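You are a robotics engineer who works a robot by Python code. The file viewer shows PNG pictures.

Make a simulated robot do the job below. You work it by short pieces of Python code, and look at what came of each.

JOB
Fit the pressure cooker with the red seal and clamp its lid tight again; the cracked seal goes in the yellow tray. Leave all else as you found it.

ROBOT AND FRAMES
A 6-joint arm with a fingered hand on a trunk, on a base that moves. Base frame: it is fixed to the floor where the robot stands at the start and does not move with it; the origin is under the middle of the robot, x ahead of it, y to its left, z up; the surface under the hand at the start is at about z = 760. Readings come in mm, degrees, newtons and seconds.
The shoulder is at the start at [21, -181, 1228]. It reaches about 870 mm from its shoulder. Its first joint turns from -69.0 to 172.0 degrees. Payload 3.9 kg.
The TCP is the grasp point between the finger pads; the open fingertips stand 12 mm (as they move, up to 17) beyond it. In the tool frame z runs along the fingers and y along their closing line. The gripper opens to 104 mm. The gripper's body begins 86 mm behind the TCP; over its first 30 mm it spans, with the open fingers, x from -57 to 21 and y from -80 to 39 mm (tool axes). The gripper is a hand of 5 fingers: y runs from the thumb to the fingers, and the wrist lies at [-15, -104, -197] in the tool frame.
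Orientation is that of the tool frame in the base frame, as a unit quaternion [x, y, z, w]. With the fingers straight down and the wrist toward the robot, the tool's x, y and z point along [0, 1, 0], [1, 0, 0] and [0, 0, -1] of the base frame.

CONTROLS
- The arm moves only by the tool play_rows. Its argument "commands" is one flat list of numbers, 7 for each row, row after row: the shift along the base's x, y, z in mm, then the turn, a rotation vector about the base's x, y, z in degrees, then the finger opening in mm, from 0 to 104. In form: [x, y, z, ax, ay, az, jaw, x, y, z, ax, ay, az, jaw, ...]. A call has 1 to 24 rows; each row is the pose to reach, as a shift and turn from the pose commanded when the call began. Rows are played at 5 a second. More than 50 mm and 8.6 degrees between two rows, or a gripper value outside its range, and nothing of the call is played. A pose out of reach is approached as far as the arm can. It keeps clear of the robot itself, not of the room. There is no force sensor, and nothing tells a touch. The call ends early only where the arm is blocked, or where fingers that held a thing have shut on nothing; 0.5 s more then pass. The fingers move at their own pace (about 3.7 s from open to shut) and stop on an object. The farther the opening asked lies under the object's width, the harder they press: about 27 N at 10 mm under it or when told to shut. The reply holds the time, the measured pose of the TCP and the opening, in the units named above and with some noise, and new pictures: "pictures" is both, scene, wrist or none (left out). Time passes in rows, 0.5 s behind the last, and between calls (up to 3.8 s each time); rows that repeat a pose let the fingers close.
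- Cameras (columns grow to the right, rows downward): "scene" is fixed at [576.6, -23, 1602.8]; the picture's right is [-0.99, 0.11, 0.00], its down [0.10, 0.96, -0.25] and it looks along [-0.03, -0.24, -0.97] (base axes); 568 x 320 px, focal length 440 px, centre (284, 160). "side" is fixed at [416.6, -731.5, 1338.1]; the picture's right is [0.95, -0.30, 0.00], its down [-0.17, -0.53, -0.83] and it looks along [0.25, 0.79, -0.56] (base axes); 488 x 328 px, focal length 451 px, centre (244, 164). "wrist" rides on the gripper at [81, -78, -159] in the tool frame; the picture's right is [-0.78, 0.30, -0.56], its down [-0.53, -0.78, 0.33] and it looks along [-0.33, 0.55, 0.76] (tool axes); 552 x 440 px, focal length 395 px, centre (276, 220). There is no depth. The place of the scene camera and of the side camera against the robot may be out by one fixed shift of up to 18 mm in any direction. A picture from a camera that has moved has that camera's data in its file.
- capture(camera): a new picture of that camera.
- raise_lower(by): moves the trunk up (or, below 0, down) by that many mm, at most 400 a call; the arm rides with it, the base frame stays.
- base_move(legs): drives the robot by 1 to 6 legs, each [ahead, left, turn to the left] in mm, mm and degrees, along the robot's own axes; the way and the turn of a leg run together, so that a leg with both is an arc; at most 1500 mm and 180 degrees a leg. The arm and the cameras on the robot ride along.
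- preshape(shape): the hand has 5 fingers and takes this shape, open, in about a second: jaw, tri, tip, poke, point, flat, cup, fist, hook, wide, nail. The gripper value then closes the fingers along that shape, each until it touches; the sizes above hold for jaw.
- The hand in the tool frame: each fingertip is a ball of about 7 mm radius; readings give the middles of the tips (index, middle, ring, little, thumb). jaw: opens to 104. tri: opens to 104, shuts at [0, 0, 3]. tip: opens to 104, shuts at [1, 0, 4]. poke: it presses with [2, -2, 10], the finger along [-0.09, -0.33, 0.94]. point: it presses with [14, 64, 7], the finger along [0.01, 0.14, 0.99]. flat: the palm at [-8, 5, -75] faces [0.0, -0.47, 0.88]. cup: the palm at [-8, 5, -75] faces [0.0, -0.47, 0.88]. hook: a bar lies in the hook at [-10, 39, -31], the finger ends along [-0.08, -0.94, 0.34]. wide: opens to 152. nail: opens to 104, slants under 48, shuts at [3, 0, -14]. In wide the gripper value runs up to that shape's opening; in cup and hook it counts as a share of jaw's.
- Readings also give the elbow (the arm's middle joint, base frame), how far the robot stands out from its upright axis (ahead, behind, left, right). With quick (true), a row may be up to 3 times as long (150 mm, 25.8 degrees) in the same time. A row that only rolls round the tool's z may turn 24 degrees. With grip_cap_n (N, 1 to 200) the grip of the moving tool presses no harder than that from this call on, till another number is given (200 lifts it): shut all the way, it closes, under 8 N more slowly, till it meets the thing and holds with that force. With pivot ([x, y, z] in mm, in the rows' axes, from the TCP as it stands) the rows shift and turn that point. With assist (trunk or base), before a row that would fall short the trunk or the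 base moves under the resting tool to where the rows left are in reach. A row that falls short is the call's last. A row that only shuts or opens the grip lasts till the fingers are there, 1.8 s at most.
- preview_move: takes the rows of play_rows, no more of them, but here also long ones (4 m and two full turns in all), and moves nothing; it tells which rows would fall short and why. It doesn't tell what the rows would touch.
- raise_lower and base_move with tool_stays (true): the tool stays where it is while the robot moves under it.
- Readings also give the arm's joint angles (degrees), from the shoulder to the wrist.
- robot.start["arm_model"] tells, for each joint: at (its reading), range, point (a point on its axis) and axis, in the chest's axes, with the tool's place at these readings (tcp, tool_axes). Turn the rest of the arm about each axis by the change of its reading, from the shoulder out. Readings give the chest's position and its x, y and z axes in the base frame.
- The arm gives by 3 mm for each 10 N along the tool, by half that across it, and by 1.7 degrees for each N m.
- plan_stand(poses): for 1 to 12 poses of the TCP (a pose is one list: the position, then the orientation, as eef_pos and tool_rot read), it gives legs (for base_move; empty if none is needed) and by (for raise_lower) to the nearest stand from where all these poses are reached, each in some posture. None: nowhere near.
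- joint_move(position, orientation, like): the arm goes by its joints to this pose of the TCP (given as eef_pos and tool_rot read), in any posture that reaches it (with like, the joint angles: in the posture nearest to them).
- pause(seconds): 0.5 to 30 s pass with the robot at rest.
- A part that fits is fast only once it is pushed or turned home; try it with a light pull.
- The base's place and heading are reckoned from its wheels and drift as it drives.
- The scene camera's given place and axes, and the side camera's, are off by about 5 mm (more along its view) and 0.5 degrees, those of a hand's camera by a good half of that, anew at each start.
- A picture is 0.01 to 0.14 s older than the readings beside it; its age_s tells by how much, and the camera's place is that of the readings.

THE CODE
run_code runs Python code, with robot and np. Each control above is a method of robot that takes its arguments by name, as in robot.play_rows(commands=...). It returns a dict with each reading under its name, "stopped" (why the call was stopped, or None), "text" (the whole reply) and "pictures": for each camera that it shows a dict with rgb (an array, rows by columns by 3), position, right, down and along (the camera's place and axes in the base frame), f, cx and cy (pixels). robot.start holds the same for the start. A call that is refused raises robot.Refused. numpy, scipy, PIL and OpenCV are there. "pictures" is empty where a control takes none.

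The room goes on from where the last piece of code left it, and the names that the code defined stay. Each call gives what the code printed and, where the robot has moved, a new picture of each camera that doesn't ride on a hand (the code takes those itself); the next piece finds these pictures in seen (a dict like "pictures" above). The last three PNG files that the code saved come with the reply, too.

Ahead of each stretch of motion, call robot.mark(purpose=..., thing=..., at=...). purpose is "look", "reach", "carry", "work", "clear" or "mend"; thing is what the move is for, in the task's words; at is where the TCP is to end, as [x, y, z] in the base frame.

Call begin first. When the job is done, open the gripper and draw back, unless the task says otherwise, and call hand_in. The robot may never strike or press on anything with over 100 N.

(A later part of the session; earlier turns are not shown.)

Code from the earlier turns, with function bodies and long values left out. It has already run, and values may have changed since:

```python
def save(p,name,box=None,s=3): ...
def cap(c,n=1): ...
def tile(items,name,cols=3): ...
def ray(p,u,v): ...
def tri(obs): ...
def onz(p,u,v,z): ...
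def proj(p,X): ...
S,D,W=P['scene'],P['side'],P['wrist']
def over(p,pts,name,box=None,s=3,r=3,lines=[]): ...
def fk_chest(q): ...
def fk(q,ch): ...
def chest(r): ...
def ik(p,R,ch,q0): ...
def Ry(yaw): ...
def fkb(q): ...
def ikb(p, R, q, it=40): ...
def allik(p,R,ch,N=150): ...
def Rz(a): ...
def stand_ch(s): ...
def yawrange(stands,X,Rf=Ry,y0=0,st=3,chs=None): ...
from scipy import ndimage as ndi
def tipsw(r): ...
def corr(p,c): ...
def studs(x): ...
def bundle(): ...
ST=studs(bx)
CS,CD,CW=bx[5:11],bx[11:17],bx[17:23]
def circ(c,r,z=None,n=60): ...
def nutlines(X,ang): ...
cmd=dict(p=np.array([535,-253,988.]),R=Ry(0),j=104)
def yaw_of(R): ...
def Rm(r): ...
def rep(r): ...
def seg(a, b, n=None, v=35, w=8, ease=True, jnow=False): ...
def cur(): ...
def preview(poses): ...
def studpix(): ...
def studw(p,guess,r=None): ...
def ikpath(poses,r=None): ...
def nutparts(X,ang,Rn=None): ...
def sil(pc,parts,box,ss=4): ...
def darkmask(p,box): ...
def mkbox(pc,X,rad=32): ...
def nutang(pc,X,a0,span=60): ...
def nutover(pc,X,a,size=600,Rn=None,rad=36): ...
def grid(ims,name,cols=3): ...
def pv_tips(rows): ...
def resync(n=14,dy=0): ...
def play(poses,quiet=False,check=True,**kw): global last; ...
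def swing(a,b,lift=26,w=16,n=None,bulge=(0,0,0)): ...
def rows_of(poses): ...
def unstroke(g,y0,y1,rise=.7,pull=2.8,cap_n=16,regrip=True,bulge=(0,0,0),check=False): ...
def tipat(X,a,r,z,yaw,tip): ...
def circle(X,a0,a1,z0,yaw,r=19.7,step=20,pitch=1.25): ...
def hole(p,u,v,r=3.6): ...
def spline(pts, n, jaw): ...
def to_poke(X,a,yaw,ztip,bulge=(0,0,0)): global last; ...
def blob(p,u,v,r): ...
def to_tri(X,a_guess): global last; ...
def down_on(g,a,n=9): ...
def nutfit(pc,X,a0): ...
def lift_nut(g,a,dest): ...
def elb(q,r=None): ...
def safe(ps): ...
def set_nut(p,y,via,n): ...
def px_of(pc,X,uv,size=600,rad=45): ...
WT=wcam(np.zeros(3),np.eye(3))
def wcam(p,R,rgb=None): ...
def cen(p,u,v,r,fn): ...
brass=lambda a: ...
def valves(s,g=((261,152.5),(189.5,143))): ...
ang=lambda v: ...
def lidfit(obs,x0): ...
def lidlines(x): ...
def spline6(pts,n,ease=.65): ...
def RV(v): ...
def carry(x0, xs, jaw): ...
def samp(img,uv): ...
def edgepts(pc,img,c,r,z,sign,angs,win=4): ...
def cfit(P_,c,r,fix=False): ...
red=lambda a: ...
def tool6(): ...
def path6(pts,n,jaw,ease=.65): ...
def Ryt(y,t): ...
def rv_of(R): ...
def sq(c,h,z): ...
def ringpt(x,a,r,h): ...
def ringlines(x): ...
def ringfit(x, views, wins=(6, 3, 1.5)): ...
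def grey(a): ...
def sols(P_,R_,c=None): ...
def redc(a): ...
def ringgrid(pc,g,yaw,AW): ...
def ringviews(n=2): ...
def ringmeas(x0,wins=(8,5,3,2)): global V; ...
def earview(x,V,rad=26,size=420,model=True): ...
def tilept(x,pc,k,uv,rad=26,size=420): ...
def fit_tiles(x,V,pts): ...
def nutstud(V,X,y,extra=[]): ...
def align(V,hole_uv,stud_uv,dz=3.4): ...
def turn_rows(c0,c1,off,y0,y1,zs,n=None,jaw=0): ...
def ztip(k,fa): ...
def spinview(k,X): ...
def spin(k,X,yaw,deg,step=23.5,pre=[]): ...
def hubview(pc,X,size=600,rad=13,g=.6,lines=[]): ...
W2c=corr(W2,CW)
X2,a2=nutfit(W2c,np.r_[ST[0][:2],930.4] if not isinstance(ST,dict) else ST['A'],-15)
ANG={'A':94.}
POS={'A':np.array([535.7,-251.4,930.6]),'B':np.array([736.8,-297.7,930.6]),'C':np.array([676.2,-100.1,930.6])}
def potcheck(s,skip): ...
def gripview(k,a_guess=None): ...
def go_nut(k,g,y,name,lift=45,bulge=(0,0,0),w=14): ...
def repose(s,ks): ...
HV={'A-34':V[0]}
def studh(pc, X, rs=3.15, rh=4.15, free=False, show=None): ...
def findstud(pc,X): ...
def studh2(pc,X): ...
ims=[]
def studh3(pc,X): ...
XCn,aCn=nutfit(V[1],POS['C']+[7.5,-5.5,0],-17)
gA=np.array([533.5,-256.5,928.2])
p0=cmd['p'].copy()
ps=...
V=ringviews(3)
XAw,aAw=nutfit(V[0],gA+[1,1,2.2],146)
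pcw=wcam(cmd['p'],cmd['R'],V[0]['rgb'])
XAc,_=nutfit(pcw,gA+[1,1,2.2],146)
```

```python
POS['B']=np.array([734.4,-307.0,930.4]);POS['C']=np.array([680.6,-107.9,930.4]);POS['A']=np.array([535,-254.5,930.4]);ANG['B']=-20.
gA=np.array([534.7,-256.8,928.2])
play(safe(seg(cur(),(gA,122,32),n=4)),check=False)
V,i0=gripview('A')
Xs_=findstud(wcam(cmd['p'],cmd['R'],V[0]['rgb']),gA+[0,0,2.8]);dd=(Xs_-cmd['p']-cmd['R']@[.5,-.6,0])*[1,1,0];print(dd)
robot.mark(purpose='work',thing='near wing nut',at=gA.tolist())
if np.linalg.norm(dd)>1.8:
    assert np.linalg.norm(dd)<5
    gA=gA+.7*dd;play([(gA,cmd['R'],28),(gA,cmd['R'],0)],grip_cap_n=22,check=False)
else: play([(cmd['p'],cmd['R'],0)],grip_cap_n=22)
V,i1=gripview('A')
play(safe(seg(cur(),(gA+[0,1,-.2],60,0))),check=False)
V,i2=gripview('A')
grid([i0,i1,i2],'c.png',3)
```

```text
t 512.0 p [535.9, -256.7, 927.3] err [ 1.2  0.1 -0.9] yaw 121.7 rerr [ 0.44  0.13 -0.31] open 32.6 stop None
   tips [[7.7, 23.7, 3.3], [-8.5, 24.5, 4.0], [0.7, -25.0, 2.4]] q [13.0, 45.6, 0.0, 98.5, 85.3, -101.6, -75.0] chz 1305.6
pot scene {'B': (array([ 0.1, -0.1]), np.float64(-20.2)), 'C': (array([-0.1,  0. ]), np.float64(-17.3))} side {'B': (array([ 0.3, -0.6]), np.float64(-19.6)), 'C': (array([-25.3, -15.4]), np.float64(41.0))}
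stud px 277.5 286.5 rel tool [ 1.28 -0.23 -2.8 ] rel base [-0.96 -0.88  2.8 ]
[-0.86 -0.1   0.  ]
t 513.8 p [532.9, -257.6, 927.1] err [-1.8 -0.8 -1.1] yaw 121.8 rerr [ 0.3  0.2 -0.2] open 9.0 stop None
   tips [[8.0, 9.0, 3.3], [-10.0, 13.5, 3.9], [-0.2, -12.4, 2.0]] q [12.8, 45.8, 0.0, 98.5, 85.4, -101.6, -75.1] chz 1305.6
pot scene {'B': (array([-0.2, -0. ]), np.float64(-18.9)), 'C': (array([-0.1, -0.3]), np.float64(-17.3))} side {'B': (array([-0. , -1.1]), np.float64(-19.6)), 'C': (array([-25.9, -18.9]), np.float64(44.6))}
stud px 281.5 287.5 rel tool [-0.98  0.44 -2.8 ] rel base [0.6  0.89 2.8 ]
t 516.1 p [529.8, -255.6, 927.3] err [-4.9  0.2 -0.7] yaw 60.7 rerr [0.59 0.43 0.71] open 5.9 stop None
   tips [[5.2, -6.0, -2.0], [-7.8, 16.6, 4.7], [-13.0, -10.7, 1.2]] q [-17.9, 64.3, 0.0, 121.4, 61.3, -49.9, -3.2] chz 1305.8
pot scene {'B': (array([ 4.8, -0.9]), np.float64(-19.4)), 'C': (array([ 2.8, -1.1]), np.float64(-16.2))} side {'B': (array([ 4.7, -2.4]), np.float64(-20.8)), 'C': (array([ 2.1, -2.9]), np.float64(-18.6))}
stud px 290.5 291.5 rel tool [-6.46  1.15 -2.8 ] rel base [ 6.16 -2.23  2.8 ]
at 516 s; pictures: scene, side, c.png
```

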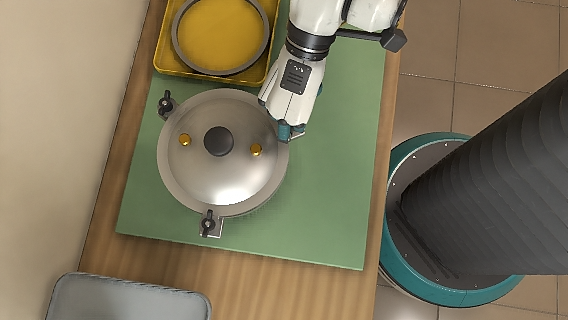

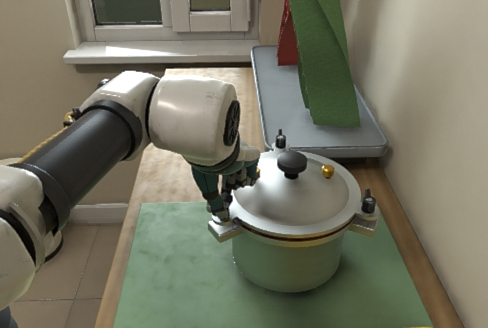

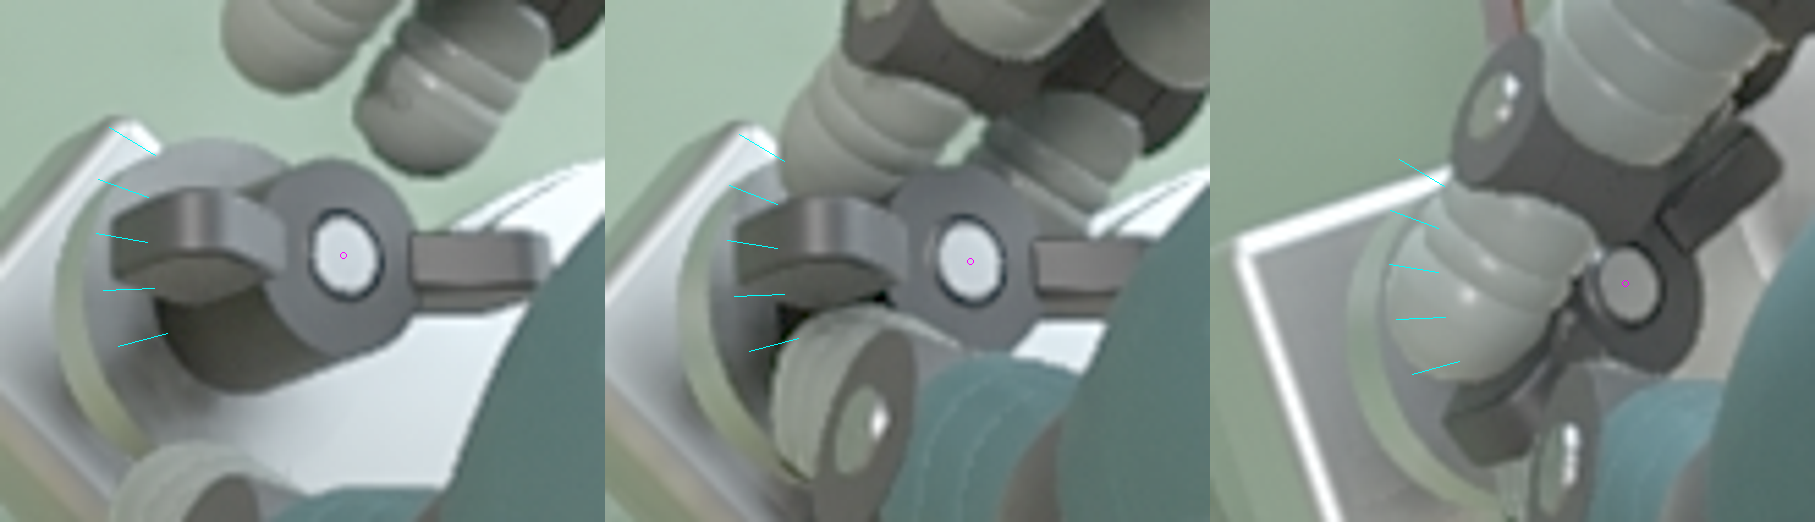

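```python
p0=cmd['p'].copy()
end=np.array([500,-120,1040.])
robot.mark(purpose='clear',thing='pressure cooker',at=end.tolist())
play([(cmd['p'],cmd['R'],44)])
V,i3=gripview('A');HV['Aend']=corr(cap('wrist',6),CW)
grid([i2,i3],'c.png',3)
ps=path6([(p0+[1,2,26],61),((538,-215,985),58),((520,-150,1025),48),(end,40)],16,44)
print(np.c_[[p for p,_,_ in ps],ikpath(ps),[elb(q[1:7]) for q in ikpath(ps)]])
```

```text
t 518.2 p [534.5, -255.2, 927.4] err [-0.2  0.6 -0.6] yaw 59.9 rerr [ 0.03  0.11 -0.13] open 43.8 stop None
   tips [[10.0, 28.0, 4.3], [-9.9, 29.2, 3.4], [-0.1, -29.7, 3.3]] q [-17.2, 63.3, 0.0, 121.5, 59.8, -51.1, -2.3] chz 1305.3
pot scene {'B': (array([ 4.9, -0.8]), np.float64(-19.1)), 'C': (array([ 2.8, -0.9]), np.float64(-16.2))} side {'B': (array([ 5.1, -1.8]), np.float64(-20.8)), 'C': (array([ 2.4, -2.1]), np.float64(-19.5))}
stud px 283.5 291.5 rel tool [-2.71 -0.85 -2.8 ] rel base [ 1.92 -2.1   2.8 ]
[[ 534.9  -255.69  934.04   60.36  -17.56   65.42  121.16   61.68  -49.62   -2.7     0.    478.47]
 [ 535.19 -255.2   942.3    60.74  -18.37   68.5   121.88   63.    -47.82   -1.35    0.    485.62]
 [ 535.58 -254.15  951.69   60.99  -19.47   72.26  122.69   64.24  -45.44    0.62    0.    493.19]
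 [ 536.16 -250.63  960.82   60.84  -19.19   73.9   123.54   64.52  -45.23    2.41    0.    496.19]
 [ 536.99 -240.34  969.73   60.13  -14.16   68.29  124.47   62.71  -52.73    2.22    0.    485.79]
 [ 537.77 -225.62  978.46   58.96   -8.07   60.27  125.36   59.28  -62.42    2.04    0.    466.41]
 [ 537.92 -211.49  987.45   57.64   -3.29   53.62  126.24   55.75  -70.35    2.47    0.    446.91]
 [ 536.21 -197.9   996.56   56.02    0.55   47.6   127.37   51.88  -77.33    3.37    0.    427.03]
 [ 532.73 -184.02 1005.33   54.05    3.98   41.19  128.65   47.25  -84.28    4.17    0.    403.82]
 [ 528.19 -170.54 1013.41   51.85    7.06   34.43  129.83   41.95  -90.98    4.43    0.    377.71]
 [ 523.33 -158.06 1020.56   49.59    9.78   27.62  130.73   36.14  -97.03    3.93    0.    350.38]
 [ 518.67 -147.04 1026.6    47.37   12.1    21.18  131.26   30.11 -102.03    2.74    0.    324.32]
 [ 513.29 -137.66 1031.49   45.11   13.89   15.16  131.68   23.82 -105.96    1.16    0.    299.87]
 [ 507.86 -129.98 1035.3    42.99   15.22    9.85  131.94   17.79 -108.76   -0.65    0.    278.61]
 [ 503.28 -124.08 1038.11   41.25   16.17    5.63  132.04   12.71 -110.5    -2.33    0.    262.27]
 [ 500.   -120.   1040.     40.     16.78    2.7   132.03    9.06 -111.43   -3.6     0.    251.32]]
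at 518 s; pictures: scene, side, c.png
```

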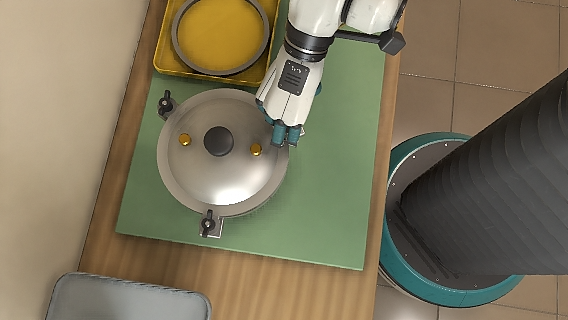

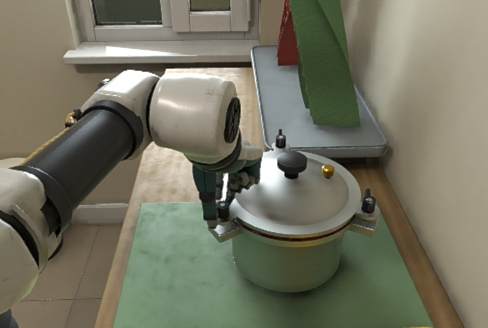

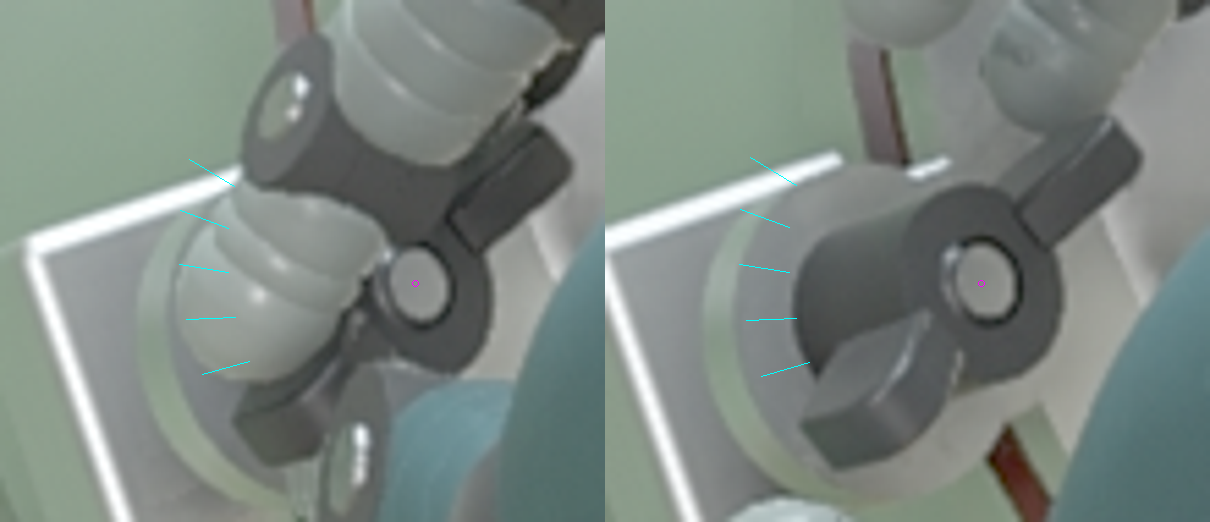

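```python
end=np.array([495,-70,1040.])
robot.mark(purpose='clear',thing='pressure cooker',at=end.tolist())
ps=path6([(p0+[3,2,22],62),((548,-215,978),60),((528,-135,1020),54),(end,48)],16,44)
a=ikpath(ps);el=[elb(q[1:7]) for q in a];print(a.max(0),min(el))
assert a[:,-1].max()<.2 and a[:,2].max()<74 and min(el)>205
play(ps)
V=ringviews(5)
tile([(V[1],(100,0,400,280),4)],'a.png',1)
tile([(V[2],(180,110,420,320),5)],'b.png',1)
tile([(V[0],(0,0,552,440),2)],'c.png',1)
POS['A']=np.array([538.5,-256.5,930.4]);POS['B']+=[4.9,-.8,0];POS['C']+=[2.8,-.9,0];ANG['A']=130.
fin={k:nutfit(V[1],POS[k],ANG[k]) for k in 'ABC'};print(fin)
cen_=np.mean([fin[k][0] for k in 'ABC'],0);cen0=np.mean([ST[k] for k in 'ABC'],0);print(cen_-cen0,np.degrees(np.arctan2(*(fin['A'][0]-cen_)[1::-1]))%360)
```

```text
[ 61.94  21.15  69.92 127.36  65.65 -48.4   -1.63   0.  ] 225.5360773523524
t 522.6 p [494.5, -69.6, 1037.7] err [-0.5  0.4 -2.3] yaw 47.7 rerr [-0.04 -0.11 -0.31] open 43.8 stop None
   tips [[9.9, 28.9, 4.1], [-9.9, 29.2, 3.4], [-0.1, -29.7, 3.3]] q [21.2, -9.1, 0.0, 126.6, 1.7, -111.9, -16.1] chz 1306.5
{'A': (array([ 539.18, -257.01,  930.4 ]), np.float64(129.19563192031526)), 'B': (array([ 739.44, -307.94,  930.4 ]), np.float64(-18.421764237145574)), 'C': (array([ 683.5 , -108.94,  930.4 ]), np.float64(-16.043539919200004))}
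[ 6.92 -4.22  0.03] 195.74318174641007
at 523 s; pictures: scene, side, a.png, b.png, c.png
```

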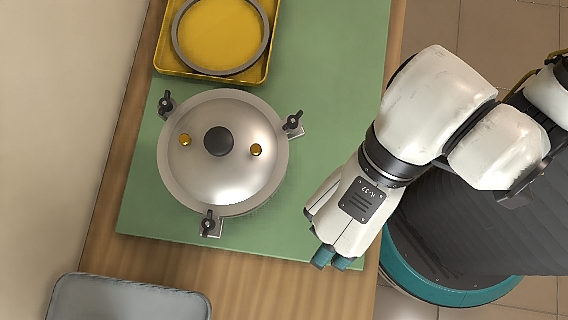

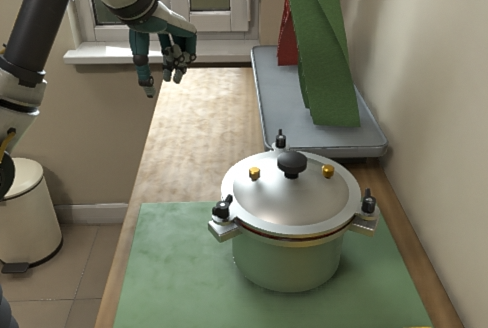

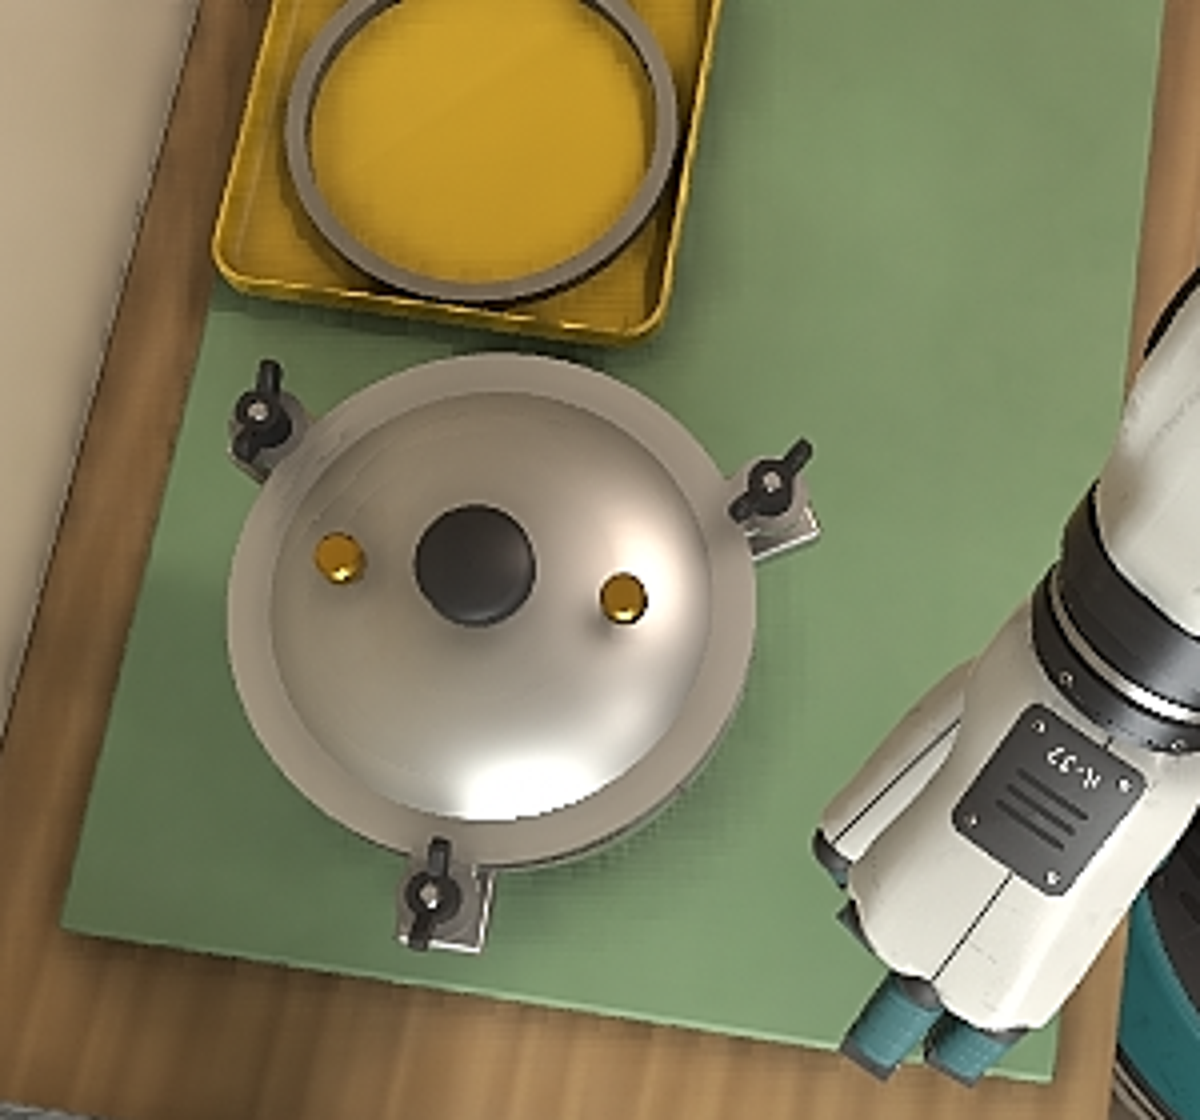

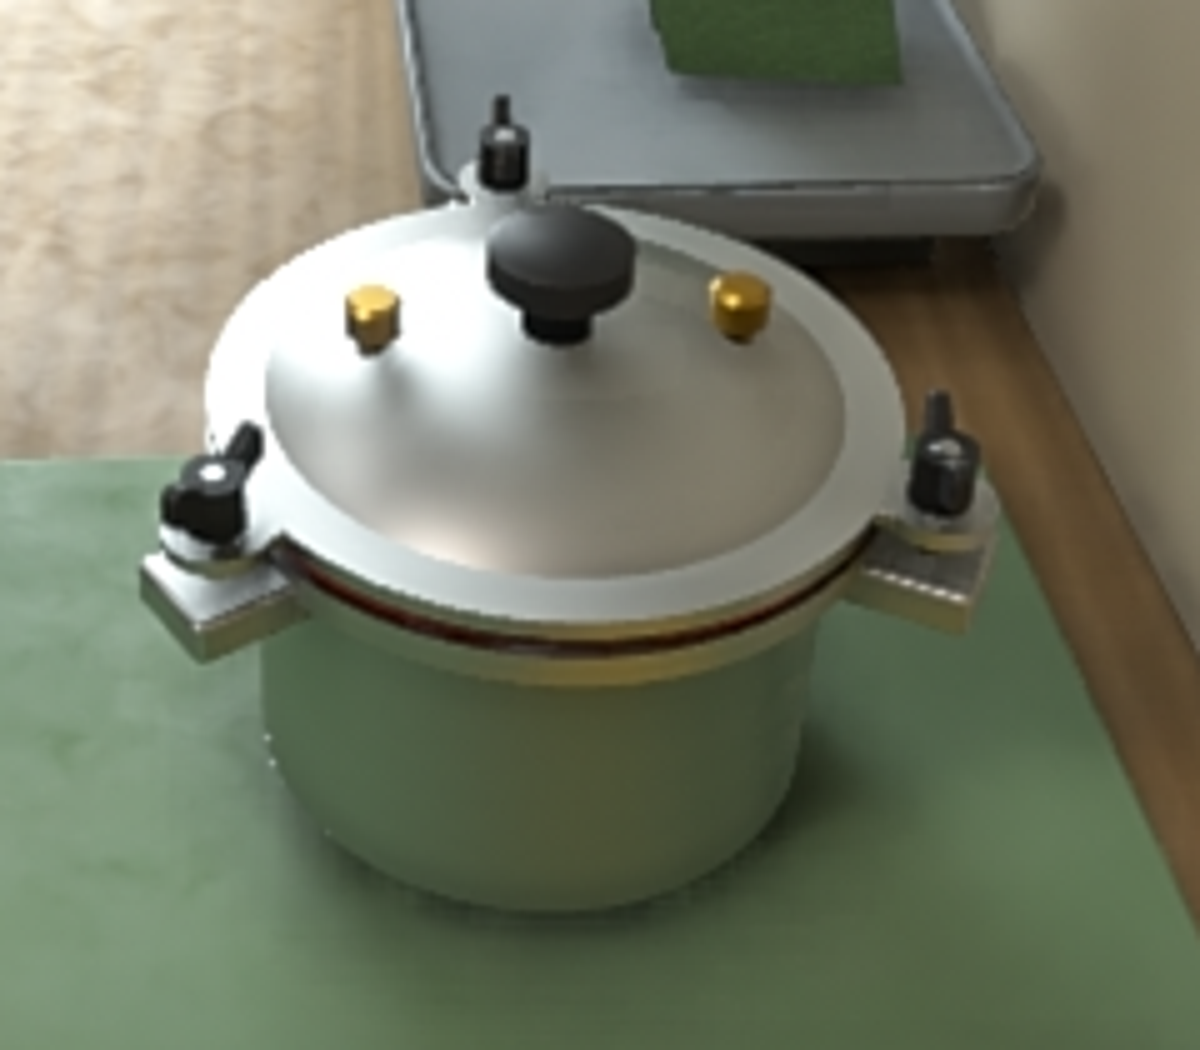

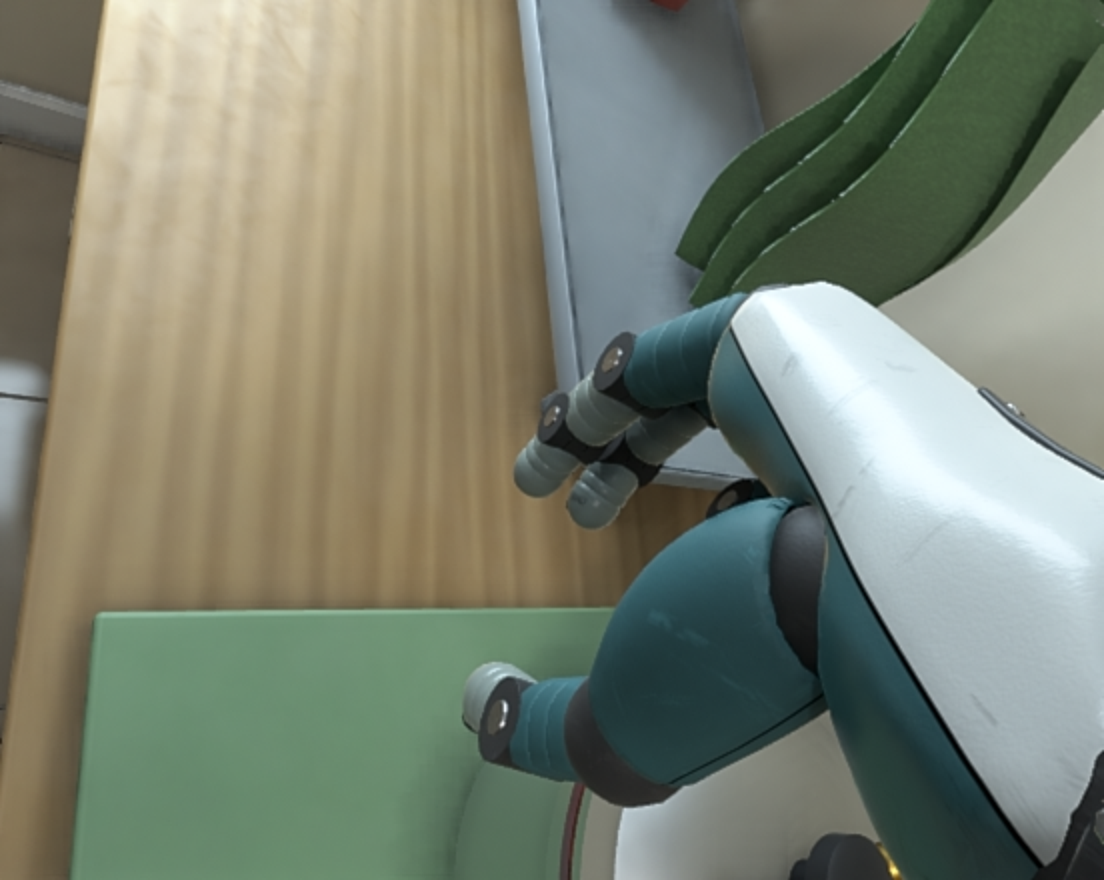

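```python
tile([(S,(0,0,568,320),1.6),(V[1],(0,0,568,320),1.6),(D,(0,0,488,328),1.6),(V[2],(0,0,488,328),1.6)],'a.png',2)
for k in('Aend','Bend','Cend'):
    pc=HV[k];print(k,studh3(pc,findstud(pc,onz(pc,283,288,930.4))))
```

```text
Aend (np.float64(0.35), [(-85, 8.88), (-75, 8.82), (-65, 8.84), (-55, 8.8), (-45, 8.82), (-35, 8.76), (-25, 8.88), (-15, 8.62), (-5, 8.8), (5, 8.84), (65, 8.72), (75, 8.92), (85, 8.8)])
Bend (np.float64(0.6), [(-60, 8.78), (-50, 8.88), (-40, 8.56), (-20, 8.66), (-10, 8.6), (80, 8.82)])
Cend (np.float64(0.33), [(-85, 8.9), (-75, 8.84), (-65, 8.8), (-55, 8.84), (-45, 8.74), (-35, 8.84), (-25, 8.76), (-15, 8.84), (-5, 7.64), (30, 8.8), (40, 8.78), (50, 8.8), (60, 8.82), (70, 8.98), (80, 8.96)])
at 523 s; pictures: a.png
```

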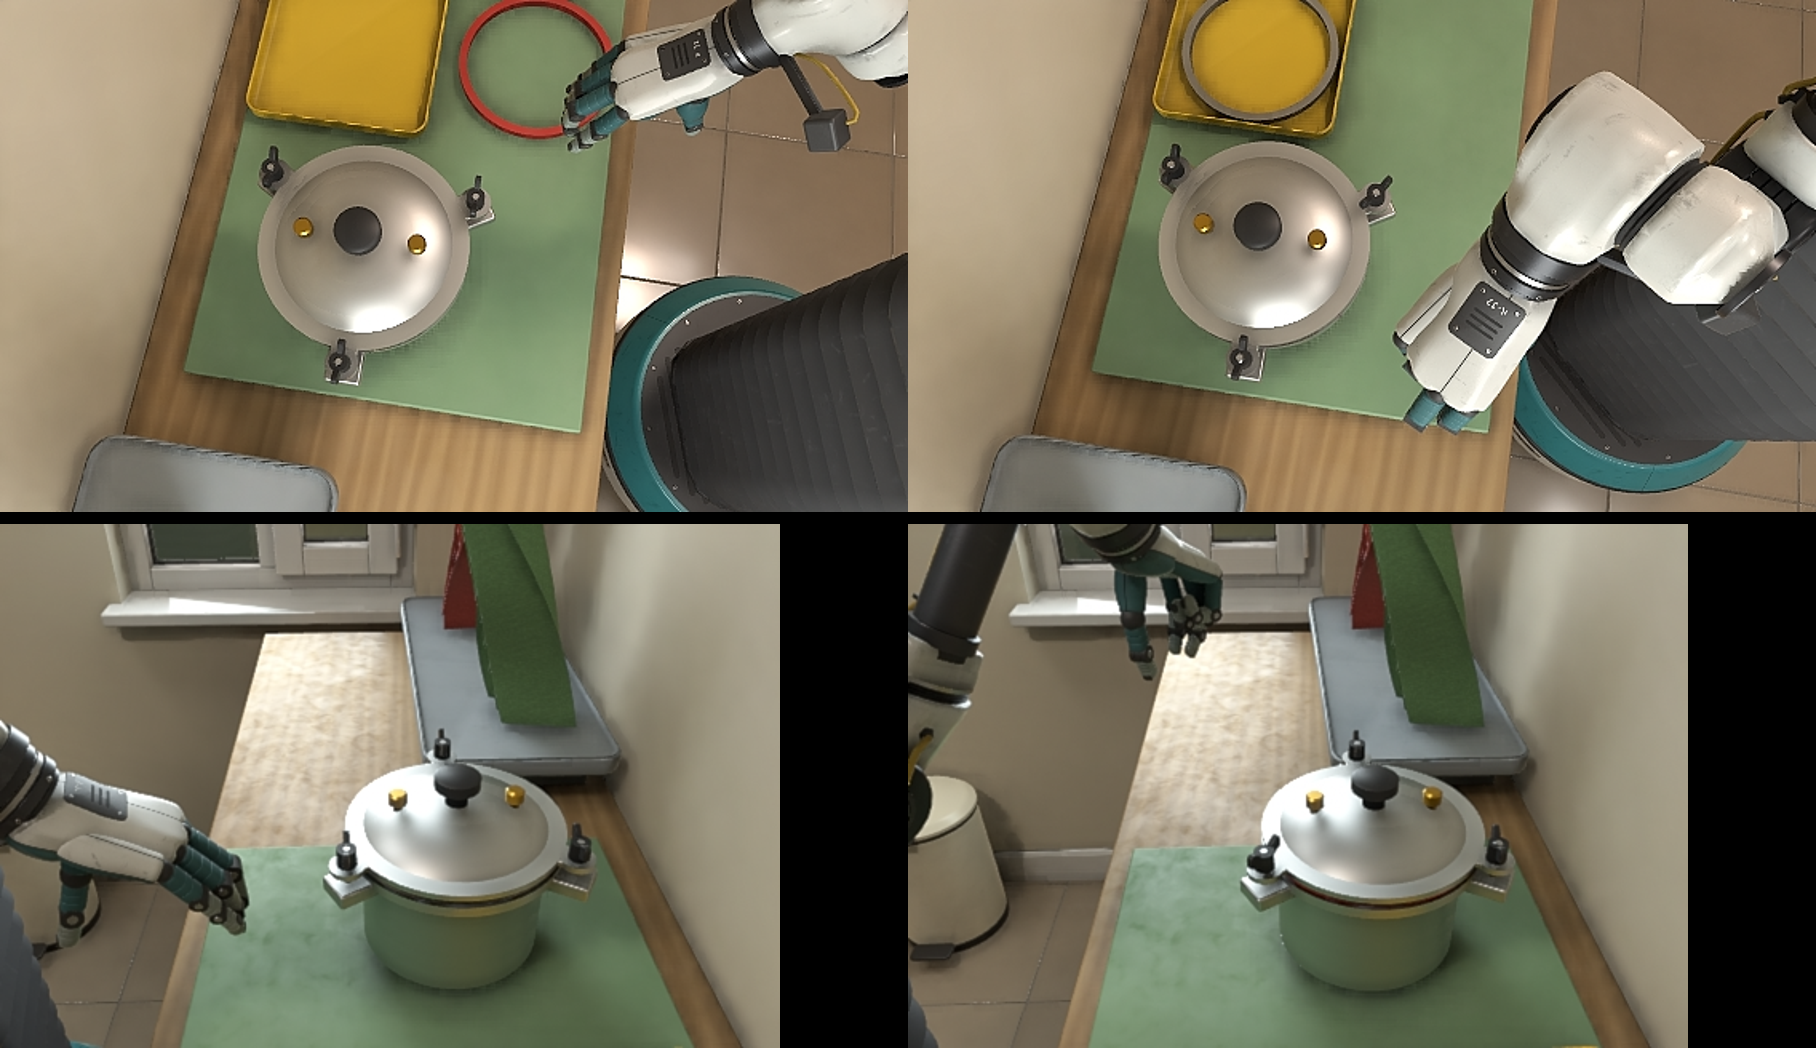

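Request:
hand_in()

```text
Handed in.
```

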